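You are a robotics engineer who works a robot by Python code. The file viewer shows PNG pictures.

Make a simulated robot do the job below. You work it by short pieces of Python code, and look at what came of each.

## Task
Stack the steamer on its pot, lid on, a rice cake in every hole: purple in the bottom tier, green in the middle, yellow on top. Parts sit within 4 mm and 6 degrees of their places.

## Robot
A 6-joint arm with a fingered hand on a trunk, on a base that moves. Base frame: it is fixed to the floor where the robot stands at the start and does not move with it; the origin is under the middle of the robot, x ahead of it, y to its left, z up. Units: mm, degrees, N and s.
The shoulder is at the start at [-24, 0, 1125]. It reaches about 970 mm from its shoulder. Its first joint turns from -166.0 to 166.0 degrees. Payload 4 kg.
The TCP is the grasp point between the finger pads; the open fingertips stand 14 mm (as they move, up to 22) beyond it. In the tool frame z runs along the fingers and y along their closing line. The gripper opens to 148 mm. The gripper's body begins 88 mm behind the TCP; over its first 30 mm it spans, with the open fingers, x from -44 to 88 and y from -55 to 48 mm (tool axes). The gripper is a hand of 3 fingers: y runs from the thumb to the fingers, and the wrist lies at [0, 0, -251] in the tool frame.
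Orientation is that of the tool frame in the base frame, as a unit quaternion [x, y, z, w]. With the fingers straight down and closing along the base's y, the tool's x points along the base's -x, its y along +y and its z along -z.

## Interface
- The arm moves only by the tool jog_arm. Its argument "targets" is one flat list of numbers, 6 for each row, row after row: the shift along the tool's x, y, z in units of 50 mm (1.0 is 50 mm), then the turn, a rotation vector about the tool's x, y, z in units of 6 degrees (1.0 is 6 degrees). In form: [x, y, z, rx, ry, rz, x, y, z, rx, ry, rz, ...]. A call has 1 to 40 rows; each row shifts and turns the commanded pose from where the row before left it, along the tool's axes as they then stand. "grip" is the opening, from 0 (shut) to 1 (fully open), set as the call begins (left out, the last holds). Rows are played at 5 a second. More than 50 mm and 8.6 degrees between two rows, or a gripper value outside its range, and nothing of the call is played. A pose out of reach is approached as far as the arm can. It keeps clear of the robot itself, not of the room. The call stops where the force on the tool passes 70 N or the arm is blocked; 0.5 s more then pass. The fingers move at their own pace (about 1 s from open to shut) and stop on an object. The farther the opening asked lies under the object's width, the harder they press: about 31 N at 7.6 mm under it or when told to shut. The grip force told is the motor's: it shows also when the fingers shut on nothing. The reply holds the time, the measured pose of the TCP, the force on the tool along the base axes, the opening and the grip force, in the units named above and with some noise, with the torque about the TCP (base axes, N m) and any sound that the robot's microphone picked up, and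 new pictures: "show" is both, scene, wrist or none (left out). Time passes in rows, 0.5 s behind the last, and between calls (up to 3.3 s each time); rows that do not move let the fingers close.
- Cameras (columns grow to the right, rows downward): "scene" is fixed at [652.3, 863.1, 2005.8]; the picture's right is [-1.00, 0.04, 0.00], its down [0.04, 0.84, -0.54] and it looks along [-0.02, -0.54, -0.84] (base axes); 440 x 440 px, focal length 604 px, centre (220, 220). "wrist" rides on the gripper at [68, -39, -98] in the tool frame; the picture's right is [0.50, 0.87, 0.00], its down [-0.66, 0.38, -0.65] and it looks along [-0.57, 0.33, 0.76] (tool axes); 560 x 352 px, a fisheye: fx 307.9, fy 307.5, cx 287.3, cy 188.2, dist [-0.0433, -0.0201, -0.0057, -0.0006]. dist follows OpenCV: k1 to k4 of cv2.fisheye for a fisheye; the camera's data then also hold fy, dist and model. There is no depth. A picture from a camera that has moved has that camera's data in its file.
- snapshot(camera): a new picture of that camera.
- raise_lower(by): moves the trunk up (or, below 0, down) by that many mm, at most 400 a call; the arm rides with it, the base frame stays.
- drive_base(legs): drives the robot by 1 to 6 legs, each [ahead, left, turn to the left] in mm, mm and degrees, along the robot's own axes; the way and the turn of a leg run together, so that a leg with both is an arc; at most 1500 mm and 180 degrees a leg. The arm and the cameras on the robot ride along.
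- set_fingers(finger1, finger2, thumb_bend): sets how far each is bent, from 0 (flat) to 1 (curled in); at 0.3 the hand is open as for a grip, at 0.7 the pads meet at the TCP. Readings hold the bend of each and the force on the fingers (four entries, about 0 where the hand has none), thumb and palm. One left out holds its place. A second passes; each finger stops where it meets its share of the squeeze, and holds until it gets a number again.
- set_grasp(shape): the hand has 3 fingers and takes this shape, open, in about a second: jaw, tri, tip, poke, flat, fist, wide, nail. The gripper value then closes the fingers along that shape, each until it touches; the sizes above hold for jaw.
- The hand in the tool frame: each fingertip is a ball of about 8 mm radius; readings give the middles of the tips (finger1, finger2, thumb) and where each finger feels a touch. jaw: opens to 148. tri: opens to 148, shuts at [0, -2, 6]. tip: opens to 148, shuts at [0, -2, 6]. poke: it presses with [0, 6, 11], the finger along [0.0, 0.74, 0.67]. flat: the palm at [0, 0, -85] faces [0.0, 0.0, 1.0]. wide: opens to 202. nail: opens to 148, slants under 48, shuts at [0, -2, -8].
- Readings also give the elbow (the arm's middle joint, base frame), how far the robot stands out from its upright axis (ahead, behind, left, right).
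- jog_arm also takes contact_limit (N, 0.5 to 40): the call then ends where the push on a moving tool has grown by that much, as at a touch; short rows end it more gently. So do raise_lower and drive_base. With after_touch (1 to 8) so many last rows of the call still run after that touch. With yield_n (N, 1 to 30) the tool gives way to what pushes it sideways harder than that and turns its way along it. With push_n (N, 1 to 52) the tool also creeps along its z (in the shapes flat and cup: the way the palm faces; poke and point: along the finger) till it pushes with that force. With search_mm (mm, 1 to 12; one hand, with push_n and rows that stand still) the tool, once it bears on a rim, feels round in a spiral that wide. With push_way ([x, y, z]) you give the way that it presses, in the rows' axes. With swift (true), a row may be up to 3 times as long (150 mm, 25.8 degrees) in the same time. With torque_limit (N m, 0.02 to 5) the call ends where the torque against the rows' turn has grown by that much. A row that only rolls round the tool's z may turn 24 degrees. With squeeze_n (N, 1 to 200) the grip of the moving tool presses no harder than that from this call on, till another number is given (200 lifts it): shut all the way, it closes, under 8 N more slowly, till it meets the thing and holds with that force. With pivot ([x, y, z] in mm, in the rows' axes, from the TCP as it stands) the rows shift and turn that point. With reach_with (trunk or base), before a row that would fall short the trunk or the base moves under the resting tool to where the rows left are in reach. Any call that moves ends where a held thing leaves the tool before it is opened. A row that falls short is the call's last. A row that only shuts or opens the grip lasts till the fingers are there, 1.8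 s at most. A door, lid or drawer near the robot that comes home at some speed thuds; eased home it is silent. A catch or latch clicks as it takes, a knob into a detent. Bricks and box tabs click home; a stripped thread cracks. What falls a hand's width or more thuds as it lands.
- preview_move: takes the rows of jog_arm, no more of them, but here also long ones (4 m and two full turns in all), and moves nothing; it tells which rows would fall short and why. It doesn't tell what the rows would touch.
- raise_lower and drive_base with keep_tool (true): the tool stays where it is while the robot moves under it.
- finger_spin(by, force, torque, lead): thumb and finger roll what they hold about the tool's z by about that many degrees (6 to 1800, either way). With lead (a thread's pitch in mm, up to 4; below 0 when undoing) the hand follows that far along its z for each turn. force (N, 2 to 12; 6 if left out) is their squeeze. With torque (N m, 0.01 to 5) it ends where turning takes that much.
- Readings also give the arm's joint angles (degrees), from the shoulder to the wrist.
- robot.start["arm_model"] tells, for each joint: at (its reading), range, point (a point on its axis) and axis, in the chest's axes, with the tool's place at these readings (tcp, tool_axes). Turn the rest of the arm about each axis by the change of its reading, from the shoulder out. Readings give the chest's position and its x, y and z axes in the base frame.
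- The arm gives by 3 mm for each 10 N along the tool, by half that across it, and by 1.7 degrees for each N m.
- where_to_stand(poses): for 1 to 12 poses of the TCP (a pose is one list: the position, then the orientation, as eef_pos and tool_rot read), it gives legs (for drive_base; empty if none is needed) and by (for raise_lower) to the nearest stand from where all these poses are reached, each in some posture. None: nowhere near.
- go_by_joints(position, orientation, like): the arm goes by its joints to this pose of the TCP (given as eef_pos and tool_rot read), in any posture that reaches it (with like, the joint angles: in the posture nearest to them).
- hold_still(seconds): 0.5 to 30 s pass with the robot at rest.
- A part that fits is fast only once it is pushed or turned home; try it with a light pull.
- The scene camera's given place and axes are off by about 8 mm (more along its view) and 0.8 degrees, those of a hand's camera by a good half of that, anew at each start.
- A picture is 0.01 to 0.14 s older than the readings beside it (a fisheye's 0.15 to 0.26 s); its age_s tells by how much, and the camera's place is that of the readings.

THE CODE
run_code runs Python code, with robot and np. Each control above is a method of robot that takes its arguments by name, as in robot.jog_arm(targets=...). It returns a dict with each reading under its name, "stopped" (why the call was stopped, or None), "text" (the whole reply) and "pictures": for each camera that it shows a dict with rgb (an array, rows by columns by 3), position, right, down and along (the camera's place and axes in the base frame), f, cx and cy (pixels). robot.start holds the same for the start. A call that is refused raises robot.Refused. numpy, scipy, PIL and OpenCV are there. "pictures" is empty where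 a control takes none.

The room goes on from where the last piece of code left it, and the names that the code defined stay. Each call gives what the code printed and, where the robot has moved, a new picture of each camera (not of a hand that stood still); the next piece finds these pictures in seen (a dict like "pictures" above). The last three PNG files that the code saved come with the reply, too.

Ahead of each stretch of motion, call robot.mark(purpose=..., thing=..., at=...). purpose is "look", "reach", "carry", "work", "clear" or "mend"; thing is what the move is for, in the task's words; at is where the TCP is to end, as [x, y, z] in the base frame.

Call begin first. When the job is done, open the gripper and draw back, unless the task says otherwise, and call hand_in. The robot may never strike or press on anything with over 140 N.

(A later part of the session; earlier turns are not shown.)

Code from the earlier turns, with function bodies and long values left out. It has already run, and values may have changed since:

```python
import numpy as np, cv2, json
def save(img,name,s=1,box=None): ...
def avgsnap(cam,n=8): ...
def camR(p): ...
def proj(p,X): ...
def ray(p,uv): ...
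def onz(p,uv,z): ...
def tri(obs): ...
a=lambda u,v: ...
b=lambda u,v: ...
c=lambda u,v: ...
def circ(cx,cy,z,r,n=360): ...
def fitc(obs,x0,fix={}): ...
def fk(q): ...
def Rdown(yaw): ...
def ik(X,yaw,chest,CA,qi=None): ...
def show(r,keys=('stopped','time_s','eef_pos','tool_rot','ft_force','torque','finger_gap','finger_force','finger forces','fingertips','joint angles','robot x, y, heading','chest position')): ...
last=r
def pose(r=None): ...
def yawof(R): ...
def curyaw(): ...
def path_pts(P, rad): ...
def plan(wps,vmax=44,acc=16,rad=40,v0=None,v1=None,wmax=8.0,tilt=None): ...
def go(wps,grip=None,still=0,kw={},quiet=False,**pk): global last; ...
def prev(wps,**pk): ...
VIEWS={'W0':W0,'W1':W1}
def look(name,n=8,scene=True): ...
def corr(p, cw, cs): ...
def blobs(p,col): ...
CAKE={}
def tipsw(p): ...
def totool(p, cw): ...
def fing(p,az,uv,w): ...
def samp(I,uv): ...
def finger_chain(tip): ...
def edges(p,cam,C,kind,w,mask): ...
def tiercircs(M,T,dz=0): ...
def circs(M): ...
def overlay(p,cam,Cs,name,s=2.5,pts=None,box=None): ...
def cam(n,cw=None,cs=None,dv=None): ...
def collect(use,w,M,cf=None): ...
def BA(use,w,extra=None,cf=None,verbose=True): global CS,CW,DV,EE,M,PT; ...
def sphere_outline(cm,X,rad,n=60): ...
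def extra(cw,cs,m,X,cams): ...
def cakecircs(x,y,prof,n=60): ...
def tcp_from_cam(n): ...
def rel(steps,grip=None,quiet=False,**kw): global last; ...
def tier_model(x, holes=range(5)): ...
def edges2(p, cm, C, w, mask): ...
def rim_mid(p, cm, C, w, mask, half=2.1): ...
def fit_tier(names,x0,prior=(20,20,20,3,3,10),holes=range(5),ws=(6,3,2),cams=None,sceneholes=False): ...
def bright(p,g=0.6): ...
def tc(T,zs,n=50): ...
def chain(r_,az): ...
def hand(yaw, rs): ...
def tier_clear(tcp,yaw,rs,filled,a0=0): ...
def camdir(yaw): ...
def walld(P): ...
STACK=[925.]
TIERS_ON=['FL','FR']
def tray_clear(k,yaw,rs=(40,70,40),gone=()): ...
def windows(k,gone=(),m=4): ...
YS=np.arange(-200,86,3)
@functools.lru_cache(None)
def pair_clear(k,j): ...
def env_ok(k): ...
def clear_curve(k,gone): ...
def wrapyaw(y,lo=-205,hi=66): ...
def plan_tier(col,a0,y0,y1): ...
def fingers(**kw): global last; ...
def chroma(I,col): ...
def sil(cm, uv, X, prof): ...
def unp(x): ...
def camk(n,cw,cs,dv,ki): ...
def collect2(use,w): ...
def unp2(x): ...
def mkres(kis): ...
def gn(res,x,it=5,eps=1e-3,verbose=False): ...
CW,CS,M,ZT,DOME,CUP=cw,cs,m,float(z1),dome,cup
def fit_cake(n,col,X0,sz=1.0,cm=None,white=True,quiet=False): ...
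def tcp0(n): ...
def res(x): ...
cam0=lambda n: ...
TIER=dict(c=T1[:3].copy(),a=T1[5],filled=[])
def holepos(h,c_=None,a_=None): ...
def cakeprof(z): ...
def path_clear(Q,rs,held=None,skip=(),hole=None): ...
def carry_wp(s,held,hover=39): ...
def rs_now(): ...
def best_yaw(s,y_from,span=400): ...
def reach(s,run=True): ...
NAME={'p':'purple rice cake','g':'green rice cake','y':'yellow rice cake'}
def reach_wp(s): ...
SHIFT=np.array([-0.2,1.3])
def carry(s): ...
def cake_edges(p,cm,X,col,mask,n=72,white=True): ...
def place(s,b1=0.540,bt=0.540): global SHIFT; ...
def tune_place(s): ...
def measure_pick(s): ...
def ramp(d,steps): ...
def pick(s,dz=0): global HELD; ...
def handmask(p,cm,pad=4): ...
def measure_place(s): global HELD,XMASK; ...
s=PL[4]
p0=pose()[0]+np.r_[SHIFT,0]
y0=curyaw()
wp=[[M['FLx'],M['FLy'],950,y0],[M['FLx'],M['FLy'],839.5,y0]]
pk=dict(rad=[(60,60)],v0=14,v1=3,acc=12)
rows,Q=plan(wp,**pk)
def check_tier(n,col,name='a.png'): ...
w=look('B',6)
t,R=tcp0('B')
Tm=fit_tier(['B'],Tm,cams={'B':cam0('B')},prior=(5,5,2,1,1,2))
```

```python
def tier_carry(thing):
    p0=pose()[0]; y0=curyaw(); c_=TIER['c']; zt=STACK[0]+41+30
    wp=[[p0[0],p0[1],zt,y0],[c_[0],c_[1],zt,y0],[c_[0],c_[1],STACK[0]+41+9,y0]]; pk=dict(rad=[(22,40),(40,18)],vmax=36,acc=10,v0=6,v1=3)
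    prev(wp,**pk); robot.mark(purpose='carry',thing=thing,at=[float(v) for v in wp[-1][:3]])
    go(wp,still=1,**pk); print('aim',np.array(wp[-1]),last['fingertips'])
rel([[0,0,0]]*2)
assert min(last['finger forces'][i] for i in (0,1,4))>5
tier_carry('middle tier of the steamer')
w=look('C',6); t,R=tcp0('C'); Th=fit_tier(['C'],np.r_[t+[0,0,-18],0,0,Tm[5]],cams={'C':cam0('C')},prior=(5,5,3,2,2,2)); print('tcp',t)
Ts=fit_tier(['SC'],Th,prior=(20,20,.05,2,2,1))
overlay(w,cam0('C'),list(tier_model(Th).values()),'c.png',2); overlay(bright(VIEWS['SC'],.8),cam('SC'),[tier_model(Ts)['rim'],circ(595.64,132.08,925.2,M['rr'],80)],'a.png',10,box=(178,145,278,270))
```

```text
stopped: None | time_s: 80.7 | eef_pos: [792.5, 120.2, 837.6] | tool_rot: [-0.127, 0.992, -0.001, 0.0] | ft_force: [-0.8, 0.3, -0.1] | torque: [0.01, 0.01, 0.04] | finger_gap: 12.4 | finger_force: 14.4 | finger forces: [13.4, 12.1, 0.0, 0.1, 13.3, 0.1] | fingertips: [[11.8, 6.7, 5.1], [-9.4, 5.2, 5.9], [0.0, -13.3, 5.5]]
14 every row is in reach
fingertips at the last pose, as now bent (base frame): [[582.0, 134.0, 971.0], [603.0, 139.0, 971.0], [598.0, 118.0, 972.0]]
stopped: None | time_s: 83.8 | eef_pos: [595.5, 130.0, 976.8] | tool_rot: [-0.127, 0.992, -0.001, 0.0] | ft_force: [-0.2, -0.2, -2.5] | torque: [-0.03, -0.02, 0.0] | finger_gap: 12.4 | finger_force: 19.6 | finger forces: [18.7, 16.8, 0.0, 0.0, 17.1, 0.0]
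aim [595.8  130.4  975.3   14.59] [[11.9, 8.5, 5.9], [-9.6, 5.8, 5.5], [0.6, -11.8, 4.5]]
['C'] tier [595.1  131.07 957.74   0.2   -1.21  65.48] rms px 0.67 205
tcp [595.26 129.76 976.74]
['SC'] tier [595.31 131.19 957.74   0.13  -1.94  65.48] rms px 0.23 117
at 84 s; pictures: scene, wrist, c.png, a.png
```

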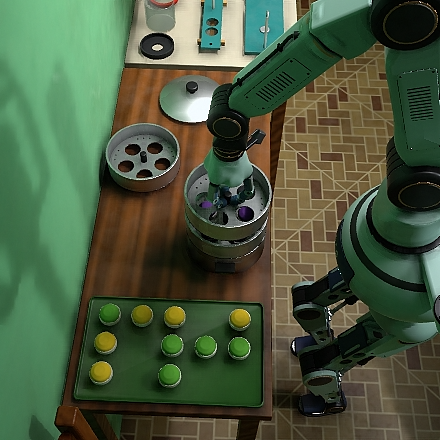

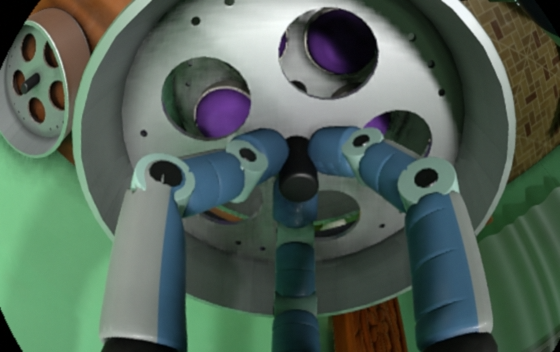

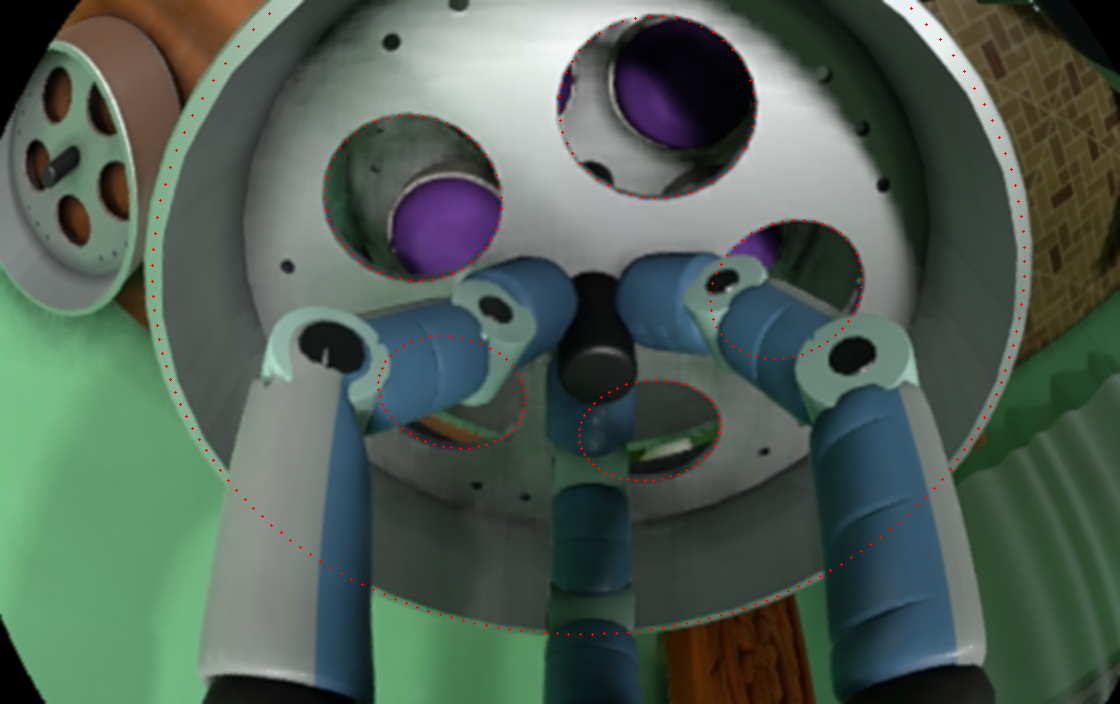

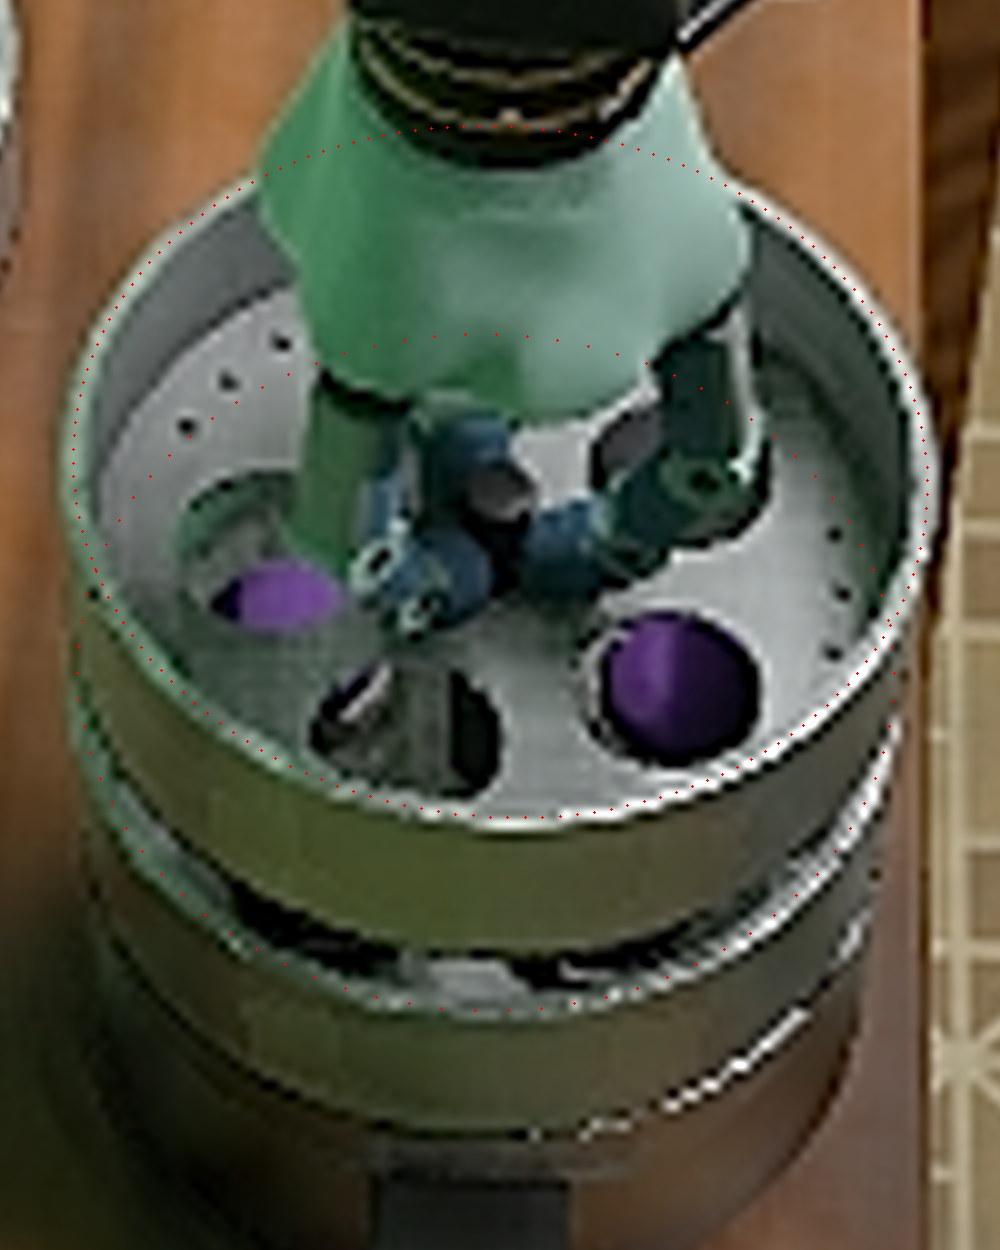

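```python
robot.mark(purpose='carry',thing='middle tier of the steamer',at=[595.3,131,956])
rel([[-0.2,0.9,-4],[0,0,-4.5],[0,0,-3.5]]+[[0,0,-2]]*2+[[0,0,-1.6]]*8,contact_limit=9); print(last.get('sound'))
w=look('D',6); t,R=tcp0('D'); Th=fit_tier(['D'],np.r_[t+[0,0,-18.5],0,0,Th[5]],cams={'D':cam0('D')},prior=(5,5,3,2,2,2)); print('tcp',t)
Ts=fit_tier(['SD'],Th,prior=(20,20,.05,2,2,1))
overlay(bright(VIEWS['SD'],.7),cam('SD'),[],'a.png',10,box=(178,145,278,270))
```

```text
stopped: stopped in row 12: the force on the tool changed by as much as was asked; the commanded pose now lies on the row's line, as far along as the tool got | time_s: 86.7 | eef_pos: [594.6, 131.6, 958.2] | tool_rot: [-0.127, 0.992, 0.0, 0.0] | ft_force: [0.1, -0.6, -0.8] | torque: [0.03, 0.04, 0.02] | finger_gap: 12.2 | finger_force: 19.9 | finger forces: [20.8, 18.4, 0.0, 0.1, 17.9, 0.1] | fingertips: [[10.7, 8.2, 5.6], [-9.8, 6.8, 5.8], [0.6, -11.8, 4.5]]
None
['D'] tier [595.42 132.73 938.1   -0.11  -0.15  65.01] rms px 0.68 209
tcp [595.71 131.   956.77]
['SD'] tier [594.45 133.4  938.1    0.35  -0.54  65.01] rms px 0.23 116
at 87 s; pictures: scene, wrist, a.png
```

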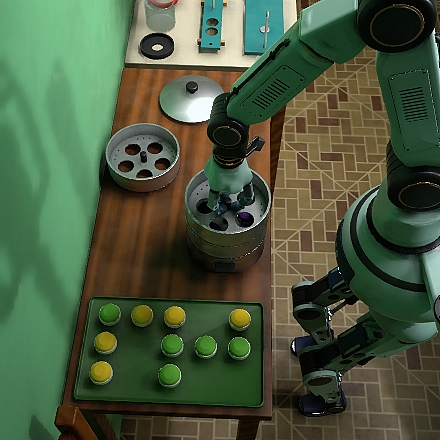

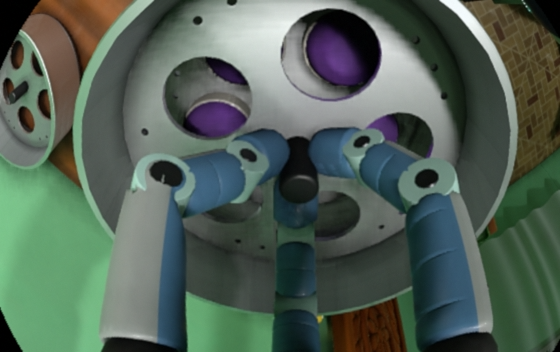

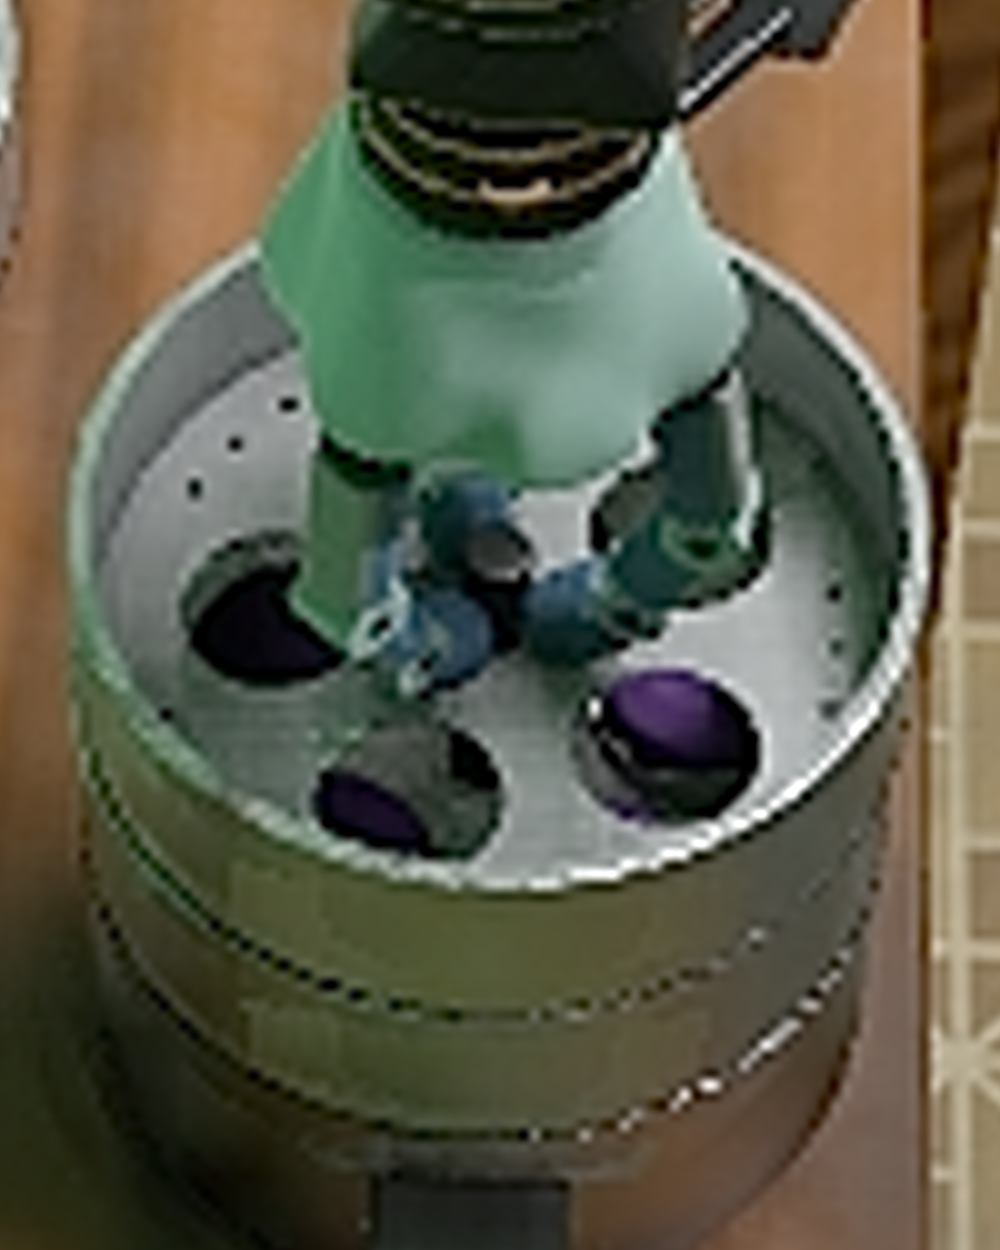

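```python
robot.mark(purpose='clear',thing='middle tier of the steamer',at=list(last['eef_pos']))
fingers(finger1=0.535,finger2=0.365,thumb_bend=0.535)
w=look('E',6); T2=fit_tier(['E'],Th,cams={'E':cam0('E')},prior=(5,5,3,.3,.3,2)); Ts=fit_tier(['SE'],T2,prior=(20,20,.05,2,2,1))
TIER=dict(c=np.array([595.6,132.2,937.2]),a=T2[5],filled=[]); STACK[0]=TIER['c'][2]+39.5; SHIFT=np.zeros(2)
PL=plan_tier('g',TIER['a'],curyaw(),-20)
```

```text
stopped: None | time_s: 87.9 | eef_pos: [595.1, 130.4, 958.4] | ft_force: [-2.4, -2.0, 8.0] | finger_gap: 50.5 | finger_force: 4.1 | bend: [0.54, 0.54, 0.53] | finger forces: [0.1, 7.8, 0.0, 0.1, 0.0, 0.0] | fingertips: [[32.0, 20.1, 5.2], [-31.4, 17.8, 9.4], [-0.1, -38.1, 5.6]] | touch: [None, [-32.9, 15.2, 18.8], None]
['E'] tier [594.84 131.79 939.03  -0.05  -0.16  64.3 ] rms px 0.65 215
['SE'] tier [595.48 134.08 939.03   0.58  -0.68  64.3 ] rms px 0.22 115
{'k': (0, 4), 'yaw': 1, 'h': 2, 'pyaw': np.float64(-1.7), 'inside': True, 'clear': 10.9}
{'k': (1, 0), 'yaw': -71, 'h': 1, 'pyaw': np.float64(-73.7), 'inside': True, 'clear': 11.1}
{'k': (1, 1), 'yaw': -104, 'h': 3, 'pyaw': np.float64(-109.7), 'inside': False, 'clear': 7.7}
{'k': (2, 2), 'yaw': -101, 'h': 4, 'pyaw': np.float64(-37.7), 'inside': False, 'clear': 8.8}
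{'k': (1, 2), 'yaw': 4, 'h': 0, 'pyaw': np.float64(34.3), 'inside': False, 'clear': 8.6}
at 88 s; pictures: scene, wrist
```

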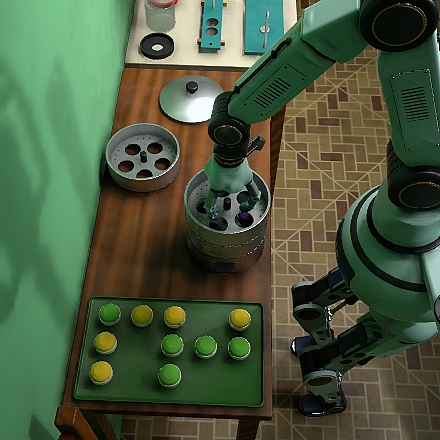

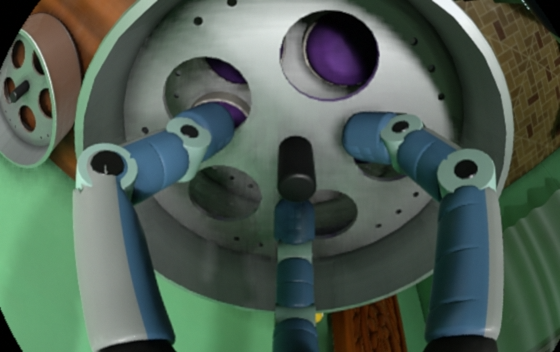

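```python
zt_=799.5
pw=np.vstack([onz(cam('W1'),[c(768,571),c(375,377)],zt_),onz(cam('S0'),[b(10,620),b(120,0),a(218,42)],zt_),onz(cam('W9'),[c(617,604),c(385,487),c(0,230)],zt_),onz(cam('W10'),[c(612,686),c(345,560)],zt_)])
print(pw, walld(pw))
for k in [(0,4),(1,4),(2,4)]:
    print(k,CAKE[k]['X'],walld(CAKE[k]['X'][None]))
    print([(y,)+tuple(np.round(tray_clear(k,y,rs=(38,70,38)),0).astype(int).tolist()) for y in list(range(-200,-100,8))+list(range(46,112,8))])
save(bright(VIEWS['W10'],.7)['rgb'],'a.png',4,(0,120,330,352))
```

```text
[[ 929.5   495.23  799.5 ]
 [ 905.83  184.31  799.5 ]
 [ 936.66  493.16  799.5 ]
 [ 914.53  219.57  799.5 ]
 [ 854.48 -451.05  799.5 ]
 [ 929.28  494.83  799.5 ]
 [ 924.11  406.55  799.5 ]
 [ 909.64  211.19  799.5 ]
 [ 931.4   497.65  799.5 ]
 [ 924.97  405.84  799.5 ]] [ 2.24 -0.51 -5.07 -6.2  -3.16  2.42  0.1  -2.04  0.55 -0.82]
(0, 4) [847.97 315.18 833.42] [68.23]
[(-200, -2, -17, 138), (-192, 2, -14, 134), (-184, 5, -10, 130), (-176, 9, -5, 128), (-168, 14, 1, 128), (-160, 15, 7, 131), (-152, 11, 9, 137), (-144, 8, 8, 144), (-136, 5, 7, 152), (-128, 3, 7, 160), (-120, 2, 5, 162), (-112, 3, 2, 165), (-104, 5, -1, 167), (46, -2, 3, 155), (54, -5, 6, 162), (62, -3, 7, 169), (70, 1, 7, 166), (78, 8, 8, 165), (86, 13, 10, 164), (94, 17, 4, 165), (102, 15, -2, 167), (110, 11, -8, 169)]
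(1, 4) [852.82 378.19 833.42] [68.73]
[(-200, -1, -16, 176), (-192, 2, -13, 171), (-184, -11, -10, 169), (-176, -19, -5, 168), (-168, -19, 1, 170), (-160, -11, 8, 173), (-152, 1, 10, 175), (-144, 6, 8, 180), (-136, -1, 8, 187), (-128, -4, 8, 196), (-120, -4, 5, 204), (-112, 0, 2, 207), (-104, 6, 0, 209), (46, -2, 4, 193), (54, -4, 6, 199), (62, -3, 8, 206), (70, 2, 8, 206), (78, 9, 9, 205), (86, 17, 11, 205), (94, 17, 4, 207), (102, 12, -2, 209), (110, 8, -7, 211)]
(2, 4) [858.2  440.91 833.42] [68.68]
[(-200, 1, -16, 225), (-192, 4, -14, 218), (-184, 8, -10, 213), (-176, 12, -5, 210), (-168, 17, 1, 209), (-160, 21, 8, 211), (-152, 13, 10, 215), (-144, 5, 8, 221), (-136, -1, 8, 229), (-128, -4, 8, 238), (-120, -4, 5, 247), (-112, 0, 2, 254), (-104, 7, 0, 256), (46, 35, 4, 239), (54, 40, 6, 244), (62, 36, 8, 250), (70, 32, 8, 249), (78, 27, 9, 247), (86, 22, 11, 246), (94, 17, 4, 246), (102, 12, -2, 248), (110, 7, -7, 250)]
at 88 s; pictures: a.png
```

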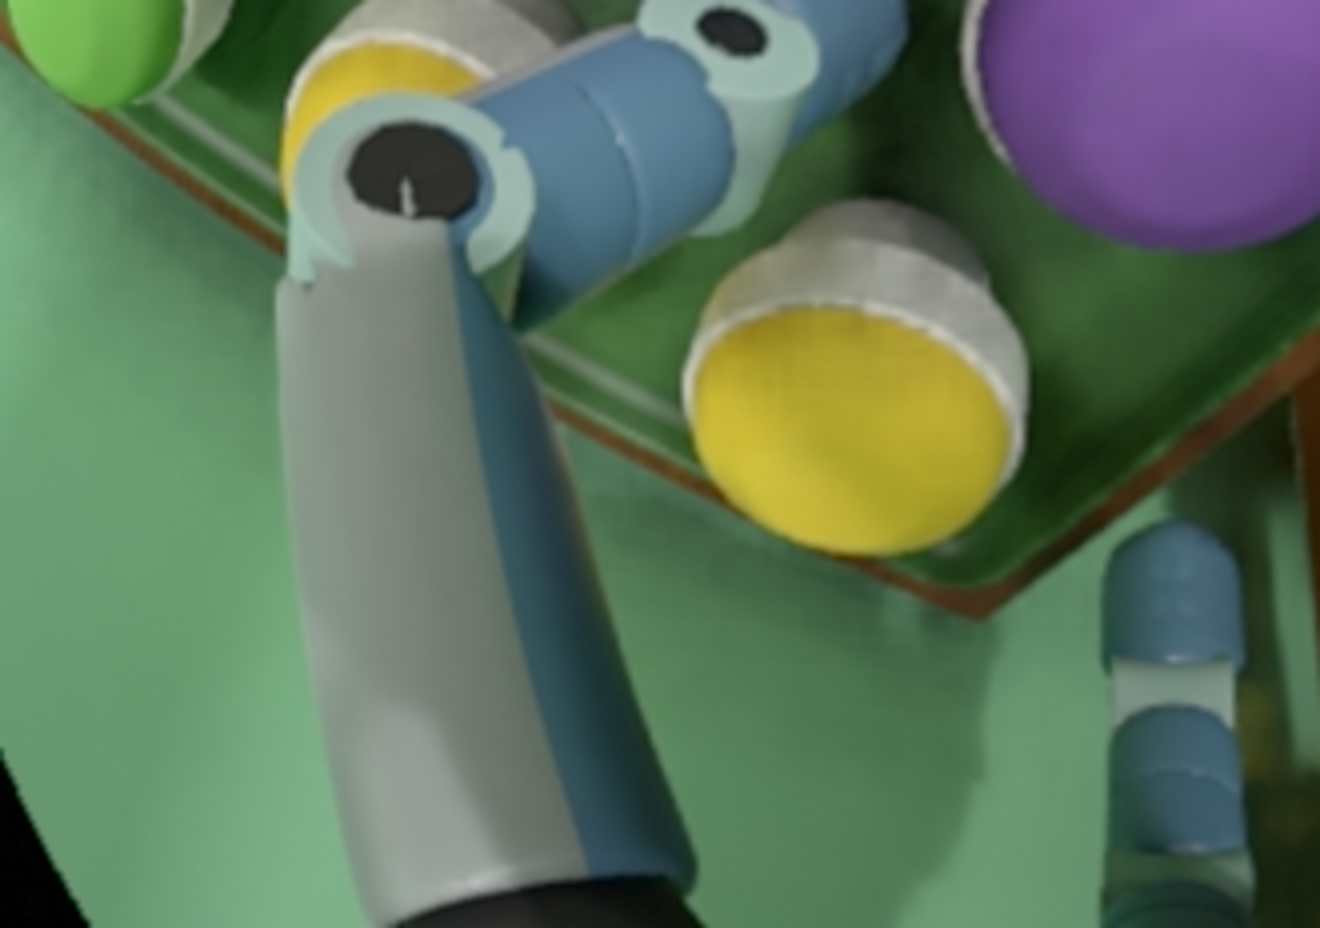

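```python
def env_ok(k):
    return np.array([(lambda t:t[1]>7.5 and t[2]>12)(tray_clear(k,y,rs=(38,70,38),gone=list(CAKE))) for y in YS])
PL=plan_tier('g',TIER['a'],curyaw(),-20)
def reach(s,run=True,kw={}):
    wp,pk=reach_wp(s); rows,Q=plan(wp,**pk); rs=rs_now(); pc=path_clear(Q,(rs[0],70,rs[2]),skip=[s['k']]); print(s,len(rows),pc)
    pv=robot.preview_move(targets=[float(x) for x in rows.ravel()])['text']; print(pv.split('\n')[0])
    if not run: return
    assert pv.startswith('every row') and min(pc['wall'],pc['chair'],pc['tray'],pc['handle'],pc['tiers'])>6.5 and pc['stack']>1
    robot.mark(purpose='reach',thing=NAME[CAKE[s['k']]['col']],at=[float(v) for v in wp[-1][:3]])
    go(wp,still=1,kw=kw,**pk); print('aim',np.array(wp[-1]),last['joint angles'],last['fingertips'])
    return measure_pick(s)
reach(PL[0],run=False)
```

```text
{'k': (1, 0), 'yaw': -68, 'h': 1, 'pyaw': np.float64(-73.7), 'inside': True, 'clear': 9.4}
{'k': (1, 1), 'yaw': -104, 'h': 0, 'pyaw': np.float64(-145.7), 'inside': True, 'clear': 7.7}
{'k': (0, 4), 'yaw': -158, 'h': 2, 'pyaw': np.float64(-181.7), 'inside': False, 'clear': 14.2}
{'k': (1, 2), 'yaw': -176, 'h': 3, 'pyaw': np.float64(-109.7), 'inside': False, 'clear': 8.3}
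{'k': (2, 2), 'yaw': -107, 'h': 4, 'pyaw': np.float64(-37.7), 'inside': False, 'clear': 19.0}
{'k': (1, 0), 'yaw': -68, 'h': 1, 'pyaw': np.float64(-73.7), 'inside': True, 'clear': 9.4} 17 {'tray': 15.2, 'stack': 7.5, 'post': 22.5, 'set': 99.0, 'handle': 82.2, 'tiers': 99.0, 'wall': 237.2, 'chair': 177.1}
every row is in reach
at 88 s; pictures: scene, wrist
```

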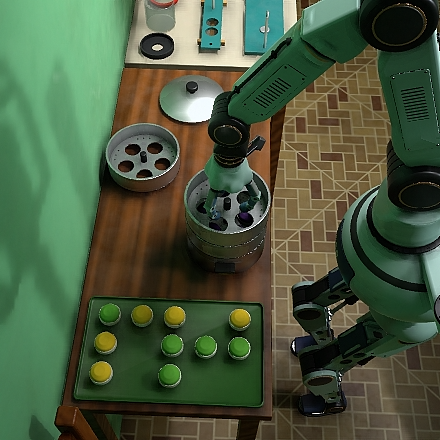

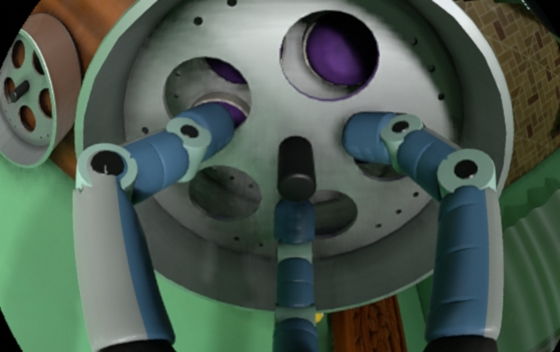

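```python
s=PL[0]; tune_place(s); best_yaw(s,curyaw()); d=reach(s,kw=dict(squeeze_n=6))
```

```text
place yaw -73.7 -> -73.7 {'wall': 4.4, 'post': 23.7, 'cakes': 99.0}
{'k': (1, 0), 'yaw': -68, 'h': 1, 'pyaw': np.float64(-73.7), 'inside': True, 'clear': 9.4, 'pyaw0': np.float64(-73.7)} 17 {'tray': 15.2, 'stack': 7.5, 'post': 22.5, 'set': 99.0, 'handle': 82.2, 'tiers': 99.0, 'wall': 237.2, 'chair': 177.1}
every row is in reach
stopped: None | time_s: 91.6 | eef_pos: [594.4, 392.5, 850.8] | tool_rot: [0.558, 0.83, -0.004, -0.004] | ft_force: [-0.6, -0.2, 0.9] | torque: [0.0, 0.01, 0.0] | finger_gap: 52.9 | finger_force: 0.0 | finger forces: [0.1, 0.0, 0.0, 0.0, 0.0, 0.0]
aim [595.94 389.44 853.42 -68.  ] [-30.1, 28.3, 0.0, 124.1, -9.5, 21.8, 16.7] [[34.1, 20.0, 6.4], [-60.7, 34.4, 5.9], [-0.1, -39.8, 6.1]]
cake [581.38 400.18 827.86] 88 31 med 0.21
tcp [594.11 390.78 850.83] step [  2.31  -2.22 -17.48] cake vs map [ 0.41 -0.95]
at 92 s; pictures: scene, wrist, h.png
```

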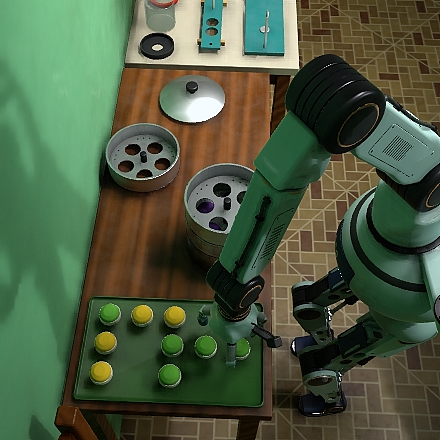

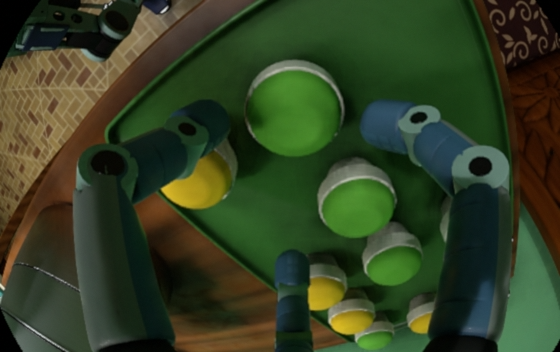

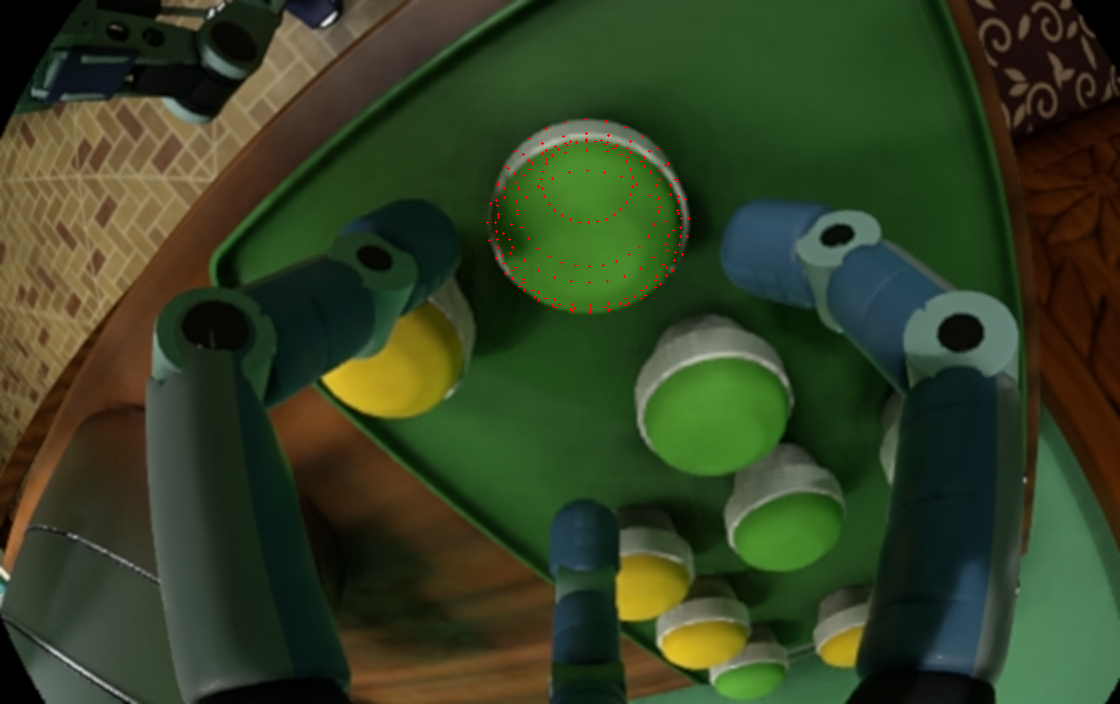

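```python
s['d'][:2]+=0.6*camdir(curyaw()); pick(s,dz=1.3); carry(s)
```

```text
stopped: None | eef_pos: [596.1, 388.4, 834.1] | ft_force: [0.6, -0.1, 0.0] | finger forces: [0.0, 0.0, 0.0, 0.0, 0.0, 0.0]
stopped: None | time_s: 93.8 | eef_pos: [596.1, 388.4, 834.4] | ft_force: [-0.1, -0.3, -0.2] | finger_gap: 42.3 | finger_force: 1.3 | bend: [0.56, 0.36, 0.57] | finger forces: [1.6, 0.1, 0.0, 0.0, 1.5, 0.0] | fingertips: [[28.8, 17.2, 7.1], [-60.7, 34.4, 5.9], [0.1, -33.4, 6.1]] | touch: [[23.9, 11.2, 6.3], None, [4.0, -27.2, 6.8]]
cake [583.03 400.54 831.56] 70 0 med 0.3
held [15.19 -8.15  3.22]
13 {'tray': 8.1, 'stack': 11.7, 'post': 18.7, 'set': 99.0, 'handle': 78.9, 'tiers': 99.0, 'wall': 258.2, 'chair': 176.9}
stopped: None | time_s: 96.7 | eef_pos: [573.0, 151.7, 974.2] | tool_rot: [0.6, 0.8, 0.003, -0.001] | ft_force: [-0.2, -0.9, -0.5] | torque: [0.0, 0.0, 0.01] | finger_gap: 41.6 | finger_force: 1.9 | finger forces: [2.1, 0.0, 0.1, 0.1, 2.2, 0.0]
aim [573.6  152.48 974.2  -73.7 ] [6.9, 2.1, 0.0, 135.9, 2.2, 34.4, -25.0] [[27.6, 16.1, 7.1], [-60.7, 34.4, 5.9], [-0.4, -32.2, 6.4]]
cake [560.16 163.72 971.92] 67 0 med 0.56
['P'] tier [594.29 129.69 936.31  -0.04  -0.06  64.34] rms px 0.52 202
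tcp [572.   151.96 974.35] held [14.59 -8.09  2.45] hole [560.18 162.24 936.31] step [  0.02  -1.48 -23.11]
{'wall': 4.2, 'post': 21.6, 'cakes': 99.0} {'wall': 2.3, 'post': 21.7, 'cakes': 99.0}
at 97 s; pictures: scene, wrist, g.png, p.png
```

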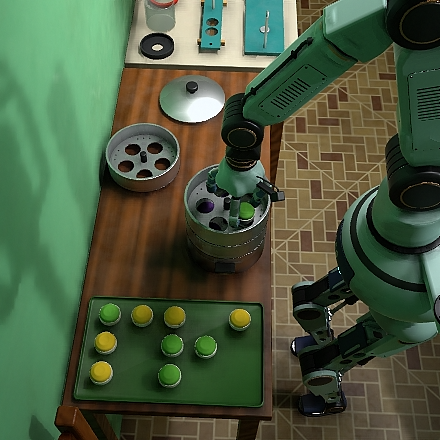

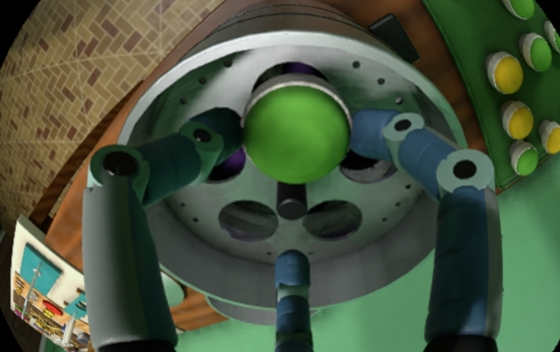

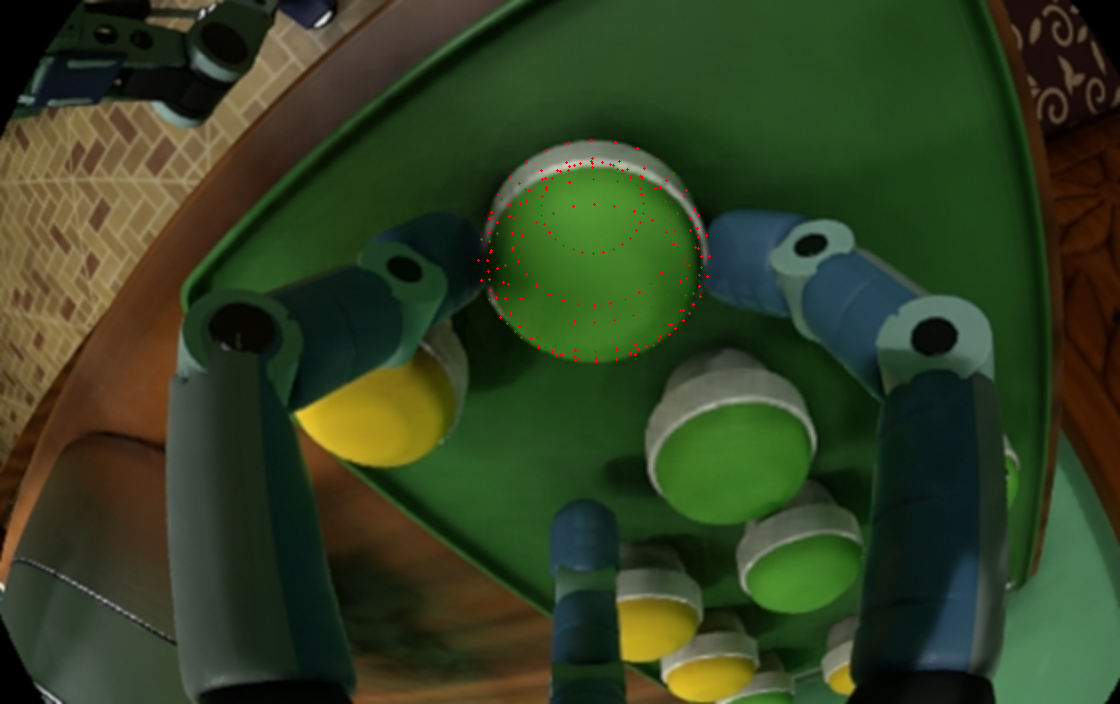

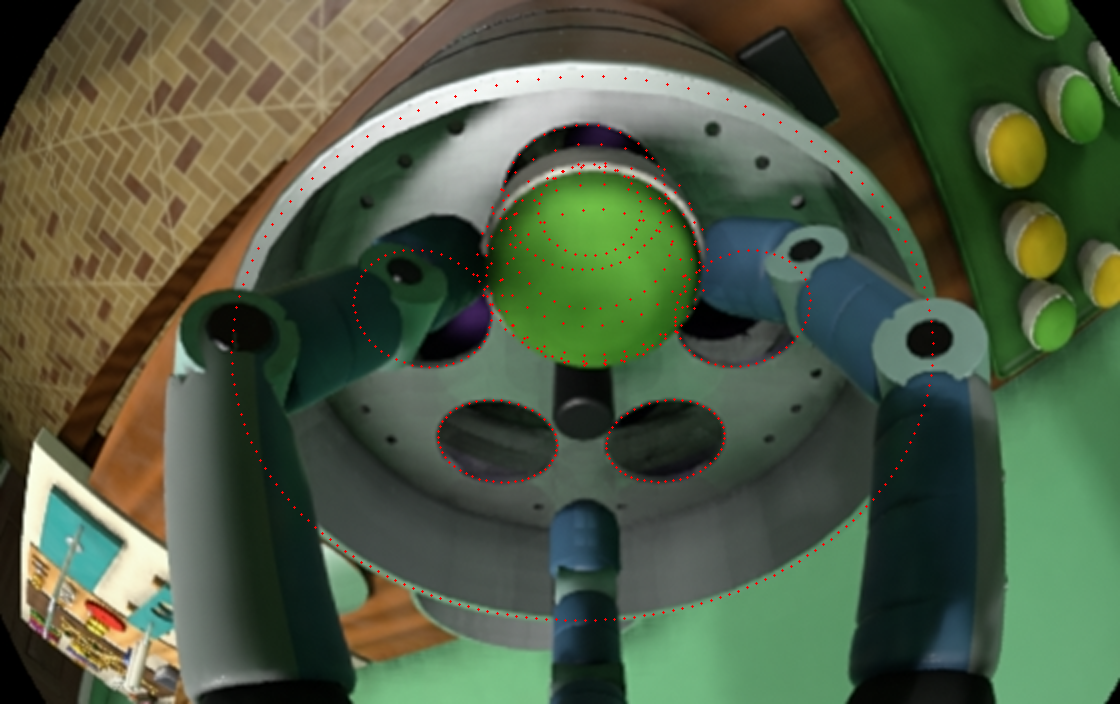

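```python
s['d'][2]=-21.5; place(s)
assert 9<s['off'][2]<15 and np.hypot(*s['off'][:2])<3
TIER['c']=np.array([595.0,131.0,937.0])
s=PL[1]; tune_place(s); best_yaw(s,curyaw()); d=reach(s)
```

```text
stopped: stopped in row 6: the force on the tool changed by as much as was asked; the commanded pose now lies on the row's line, as far along as the tool got | eef_pos: [572.8, 151.9, 956.0] | ft_force: [-0.4, -0.9, 0.4] | finger forces: [1.7, 0.1, 0.0, 0.1, 2.4, 0.0] | fingertips: [[27.6, 16.1, 7.1], [-60.7, 34.4, 5.9], [-0.3, -33.3, 7.3]]
['Q'] tier [595.09 129.52 937.82  -0.15  -0.03  64.09] rms px 0.48 171
before release, cake from hole [-1.3   0.37 15.34]
stopped: None | time_s: 99.8 | eef_pos: [572.8, 151.9, 956.0] | ft_force: [0.5, -0.8, 0.8] | finger_gap: 49.6 | finger_force: 0.4 | bend: [0.55, 0.36, 0.55] | finger forces: [0.5, 0.0, 0.1, 0.0, 0.0, 0.0] | fingertips: [[31.3, 19.2, 6.8], [-60.7, 34.4, 5.9], [-0.2, -38.3, 6.3]] | touch: [[32.6, 15.0, 16.6], None, None]
['R'] tier [595.32 129.73 937.75  -0.14  -0.03  64.12] rms px 0.45 177
after release, cake from hole [ 0.17 -0.19 11.81]
shift [0.46 0.48]
place yaw -145.7 -> -145.7 {'wall': 4.4, 'post': 23.7, 'cakes': 4.9}
{'k': (1, 1), 'yaw': -104, 'h': 0, 'pyaw': np.float64(-145.7), 'inside': True, 'clear': 7.7, 'pyaw0': np.float64(-145.7)} 13 {'tray': 15.5, 'stack': 3.4, 'post': 22.2, 'set': 1.4, 'handle': 74.5, 'tiers': 99.0, 'wall': 204.7, 'chair': 119.0}
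every row is in reach
stopped: None | time_s: 102.7 | eef_pos: [654.7, 375.9, 852.7] | tool_rot: [0.788, 0.616, -0.001, 0.002] | ft_force: [0.0, -0.3, 0.0] | torque: [0.0, 0.0, -0.01] | finger_gap: 50.2 | finger_force: 0.0 | finger forces: [0.0, 0.1, 0.0, 0.0, 0.1, 0.0]
aim [ 654.02  376.91  853.42 -104.  ] [-24.9, 31.2, 0.0, 115.7, -7.7, 26.5, 45.6] [[32.8, 18.8, 5.3], [-60.7, 34.4, 5.9], [-0.7, -38.4, 6.2]]
cake [649.53 393.51 828.61] 89 31 med 0.3
tcp [654.24 374.6  852.15] step [  0.8    0.72 -18.04] cake vs map [ 0.74 -1.66]
at 103 s; pictures: scene, wrist, r.png, h.png
```

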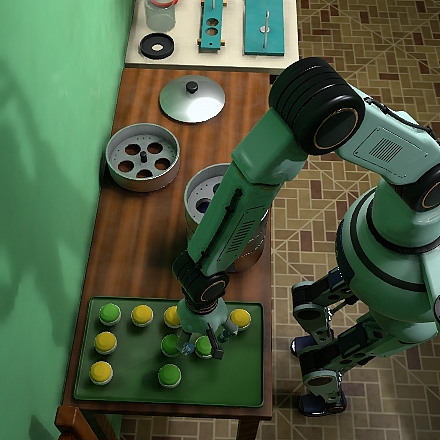

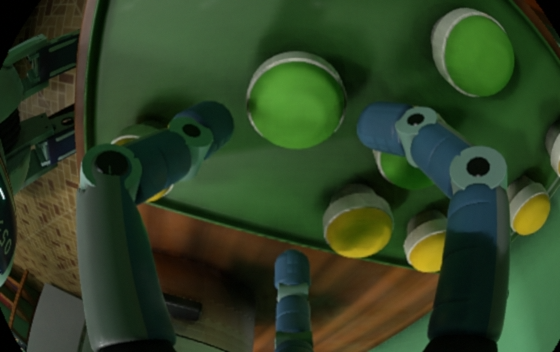

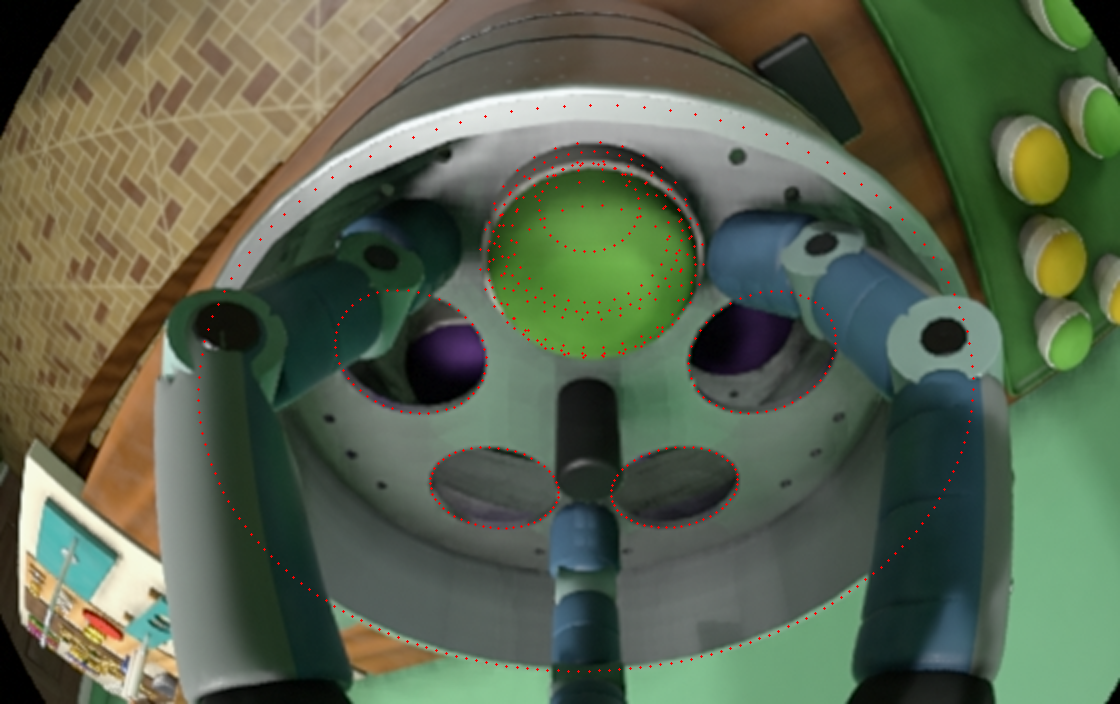

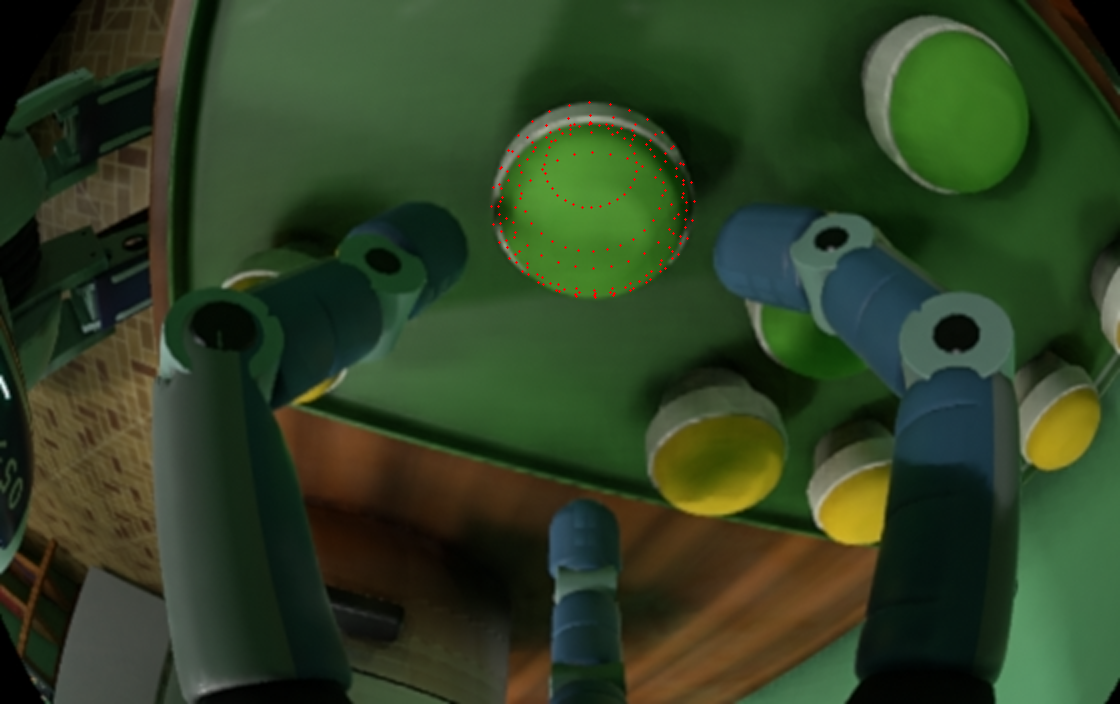

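```python
pick(s,dz=2.0); carry(s)
```

```text
stopped: None | eef_pos: [655.0, 377.2, 837.3] | ft_force: [-0.1, 0.2, -0.3] | finger forces: [0.0, 0.0, 0.0, 0.0, 0.0, 0.0]
stopped: None | time_s: 105.1 | eef_pos: [654.9, 377.1, 837.3] | ft_force: [-0.8, 0.3, 0.5] | finger_gap: 41.5 | finger_force: 1.9 | bend: [0.57, 0.36, 0.57] | finger forces: [1.8, 0.0, 0.2, 0.0, 1.9, 0.0] | fingertips: [[27.0, 17.2, 7.2], [-60.7, 34.4, 5.9], [0.2, -32.6, 5.8]] | touch: [[24.7, 9.7, 6.4], None, [3.7, -26.6, 5.9]]
cake [649.67 394.03 831.97] 69 0 med 0.23
held [15.35 -9.26  4.91]
13 {'tray': 10.1, 'stack': 13.0, 'post': 17.7, 'set': 12.7, 'handle': 72.6, 'tiers': 99.0, 'wall': 203.8, 'chair': 118.1}
stopped: None | time_s: 108.0 | eef_pos: [608.3, 157.7, 973.7] | tool_rot: [0.955, 0.296, -0.002, -0.001] | ft_force: [-0.3, 0.0, -0.3] | torque: [-0.02, -0.01, -0.03] | finger_gap: 40.8 | finger_force: 2.8 | finger forces: [2.6, 0.0, 0.1, 0.1, 2.8, 0.1]
aim [ 607.98  157.18  974.   -145.7 ] [5.3, 6.3, 0.0, 129.9, 1.2, 36.4, 49.4] [[28.1, 18.4, 6.6], [-60.7, 34.4, 5.9], [-0.1, -30.4, 4.4]]
cake [615.1  171.79 968.53] 51 0 med 0.61
['P'] tier [593.58 130.02 936.55   0.17   0.06  64.21] rms px 0.51 204
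tcp [606.96 157.2  973.61] held [14.97 -7.45  5.05] hole [614.09 172.47 936.55] step [ -1.01   0.68 -19.48]
{'wall': 5.5, 'post': 21.8, 'cakes': 5.1} {'wall': 2.8, 'post': 22.0, 'cakes': 6.1}
at 108 s; pictures: scene, wrist, g.png, p.png
```

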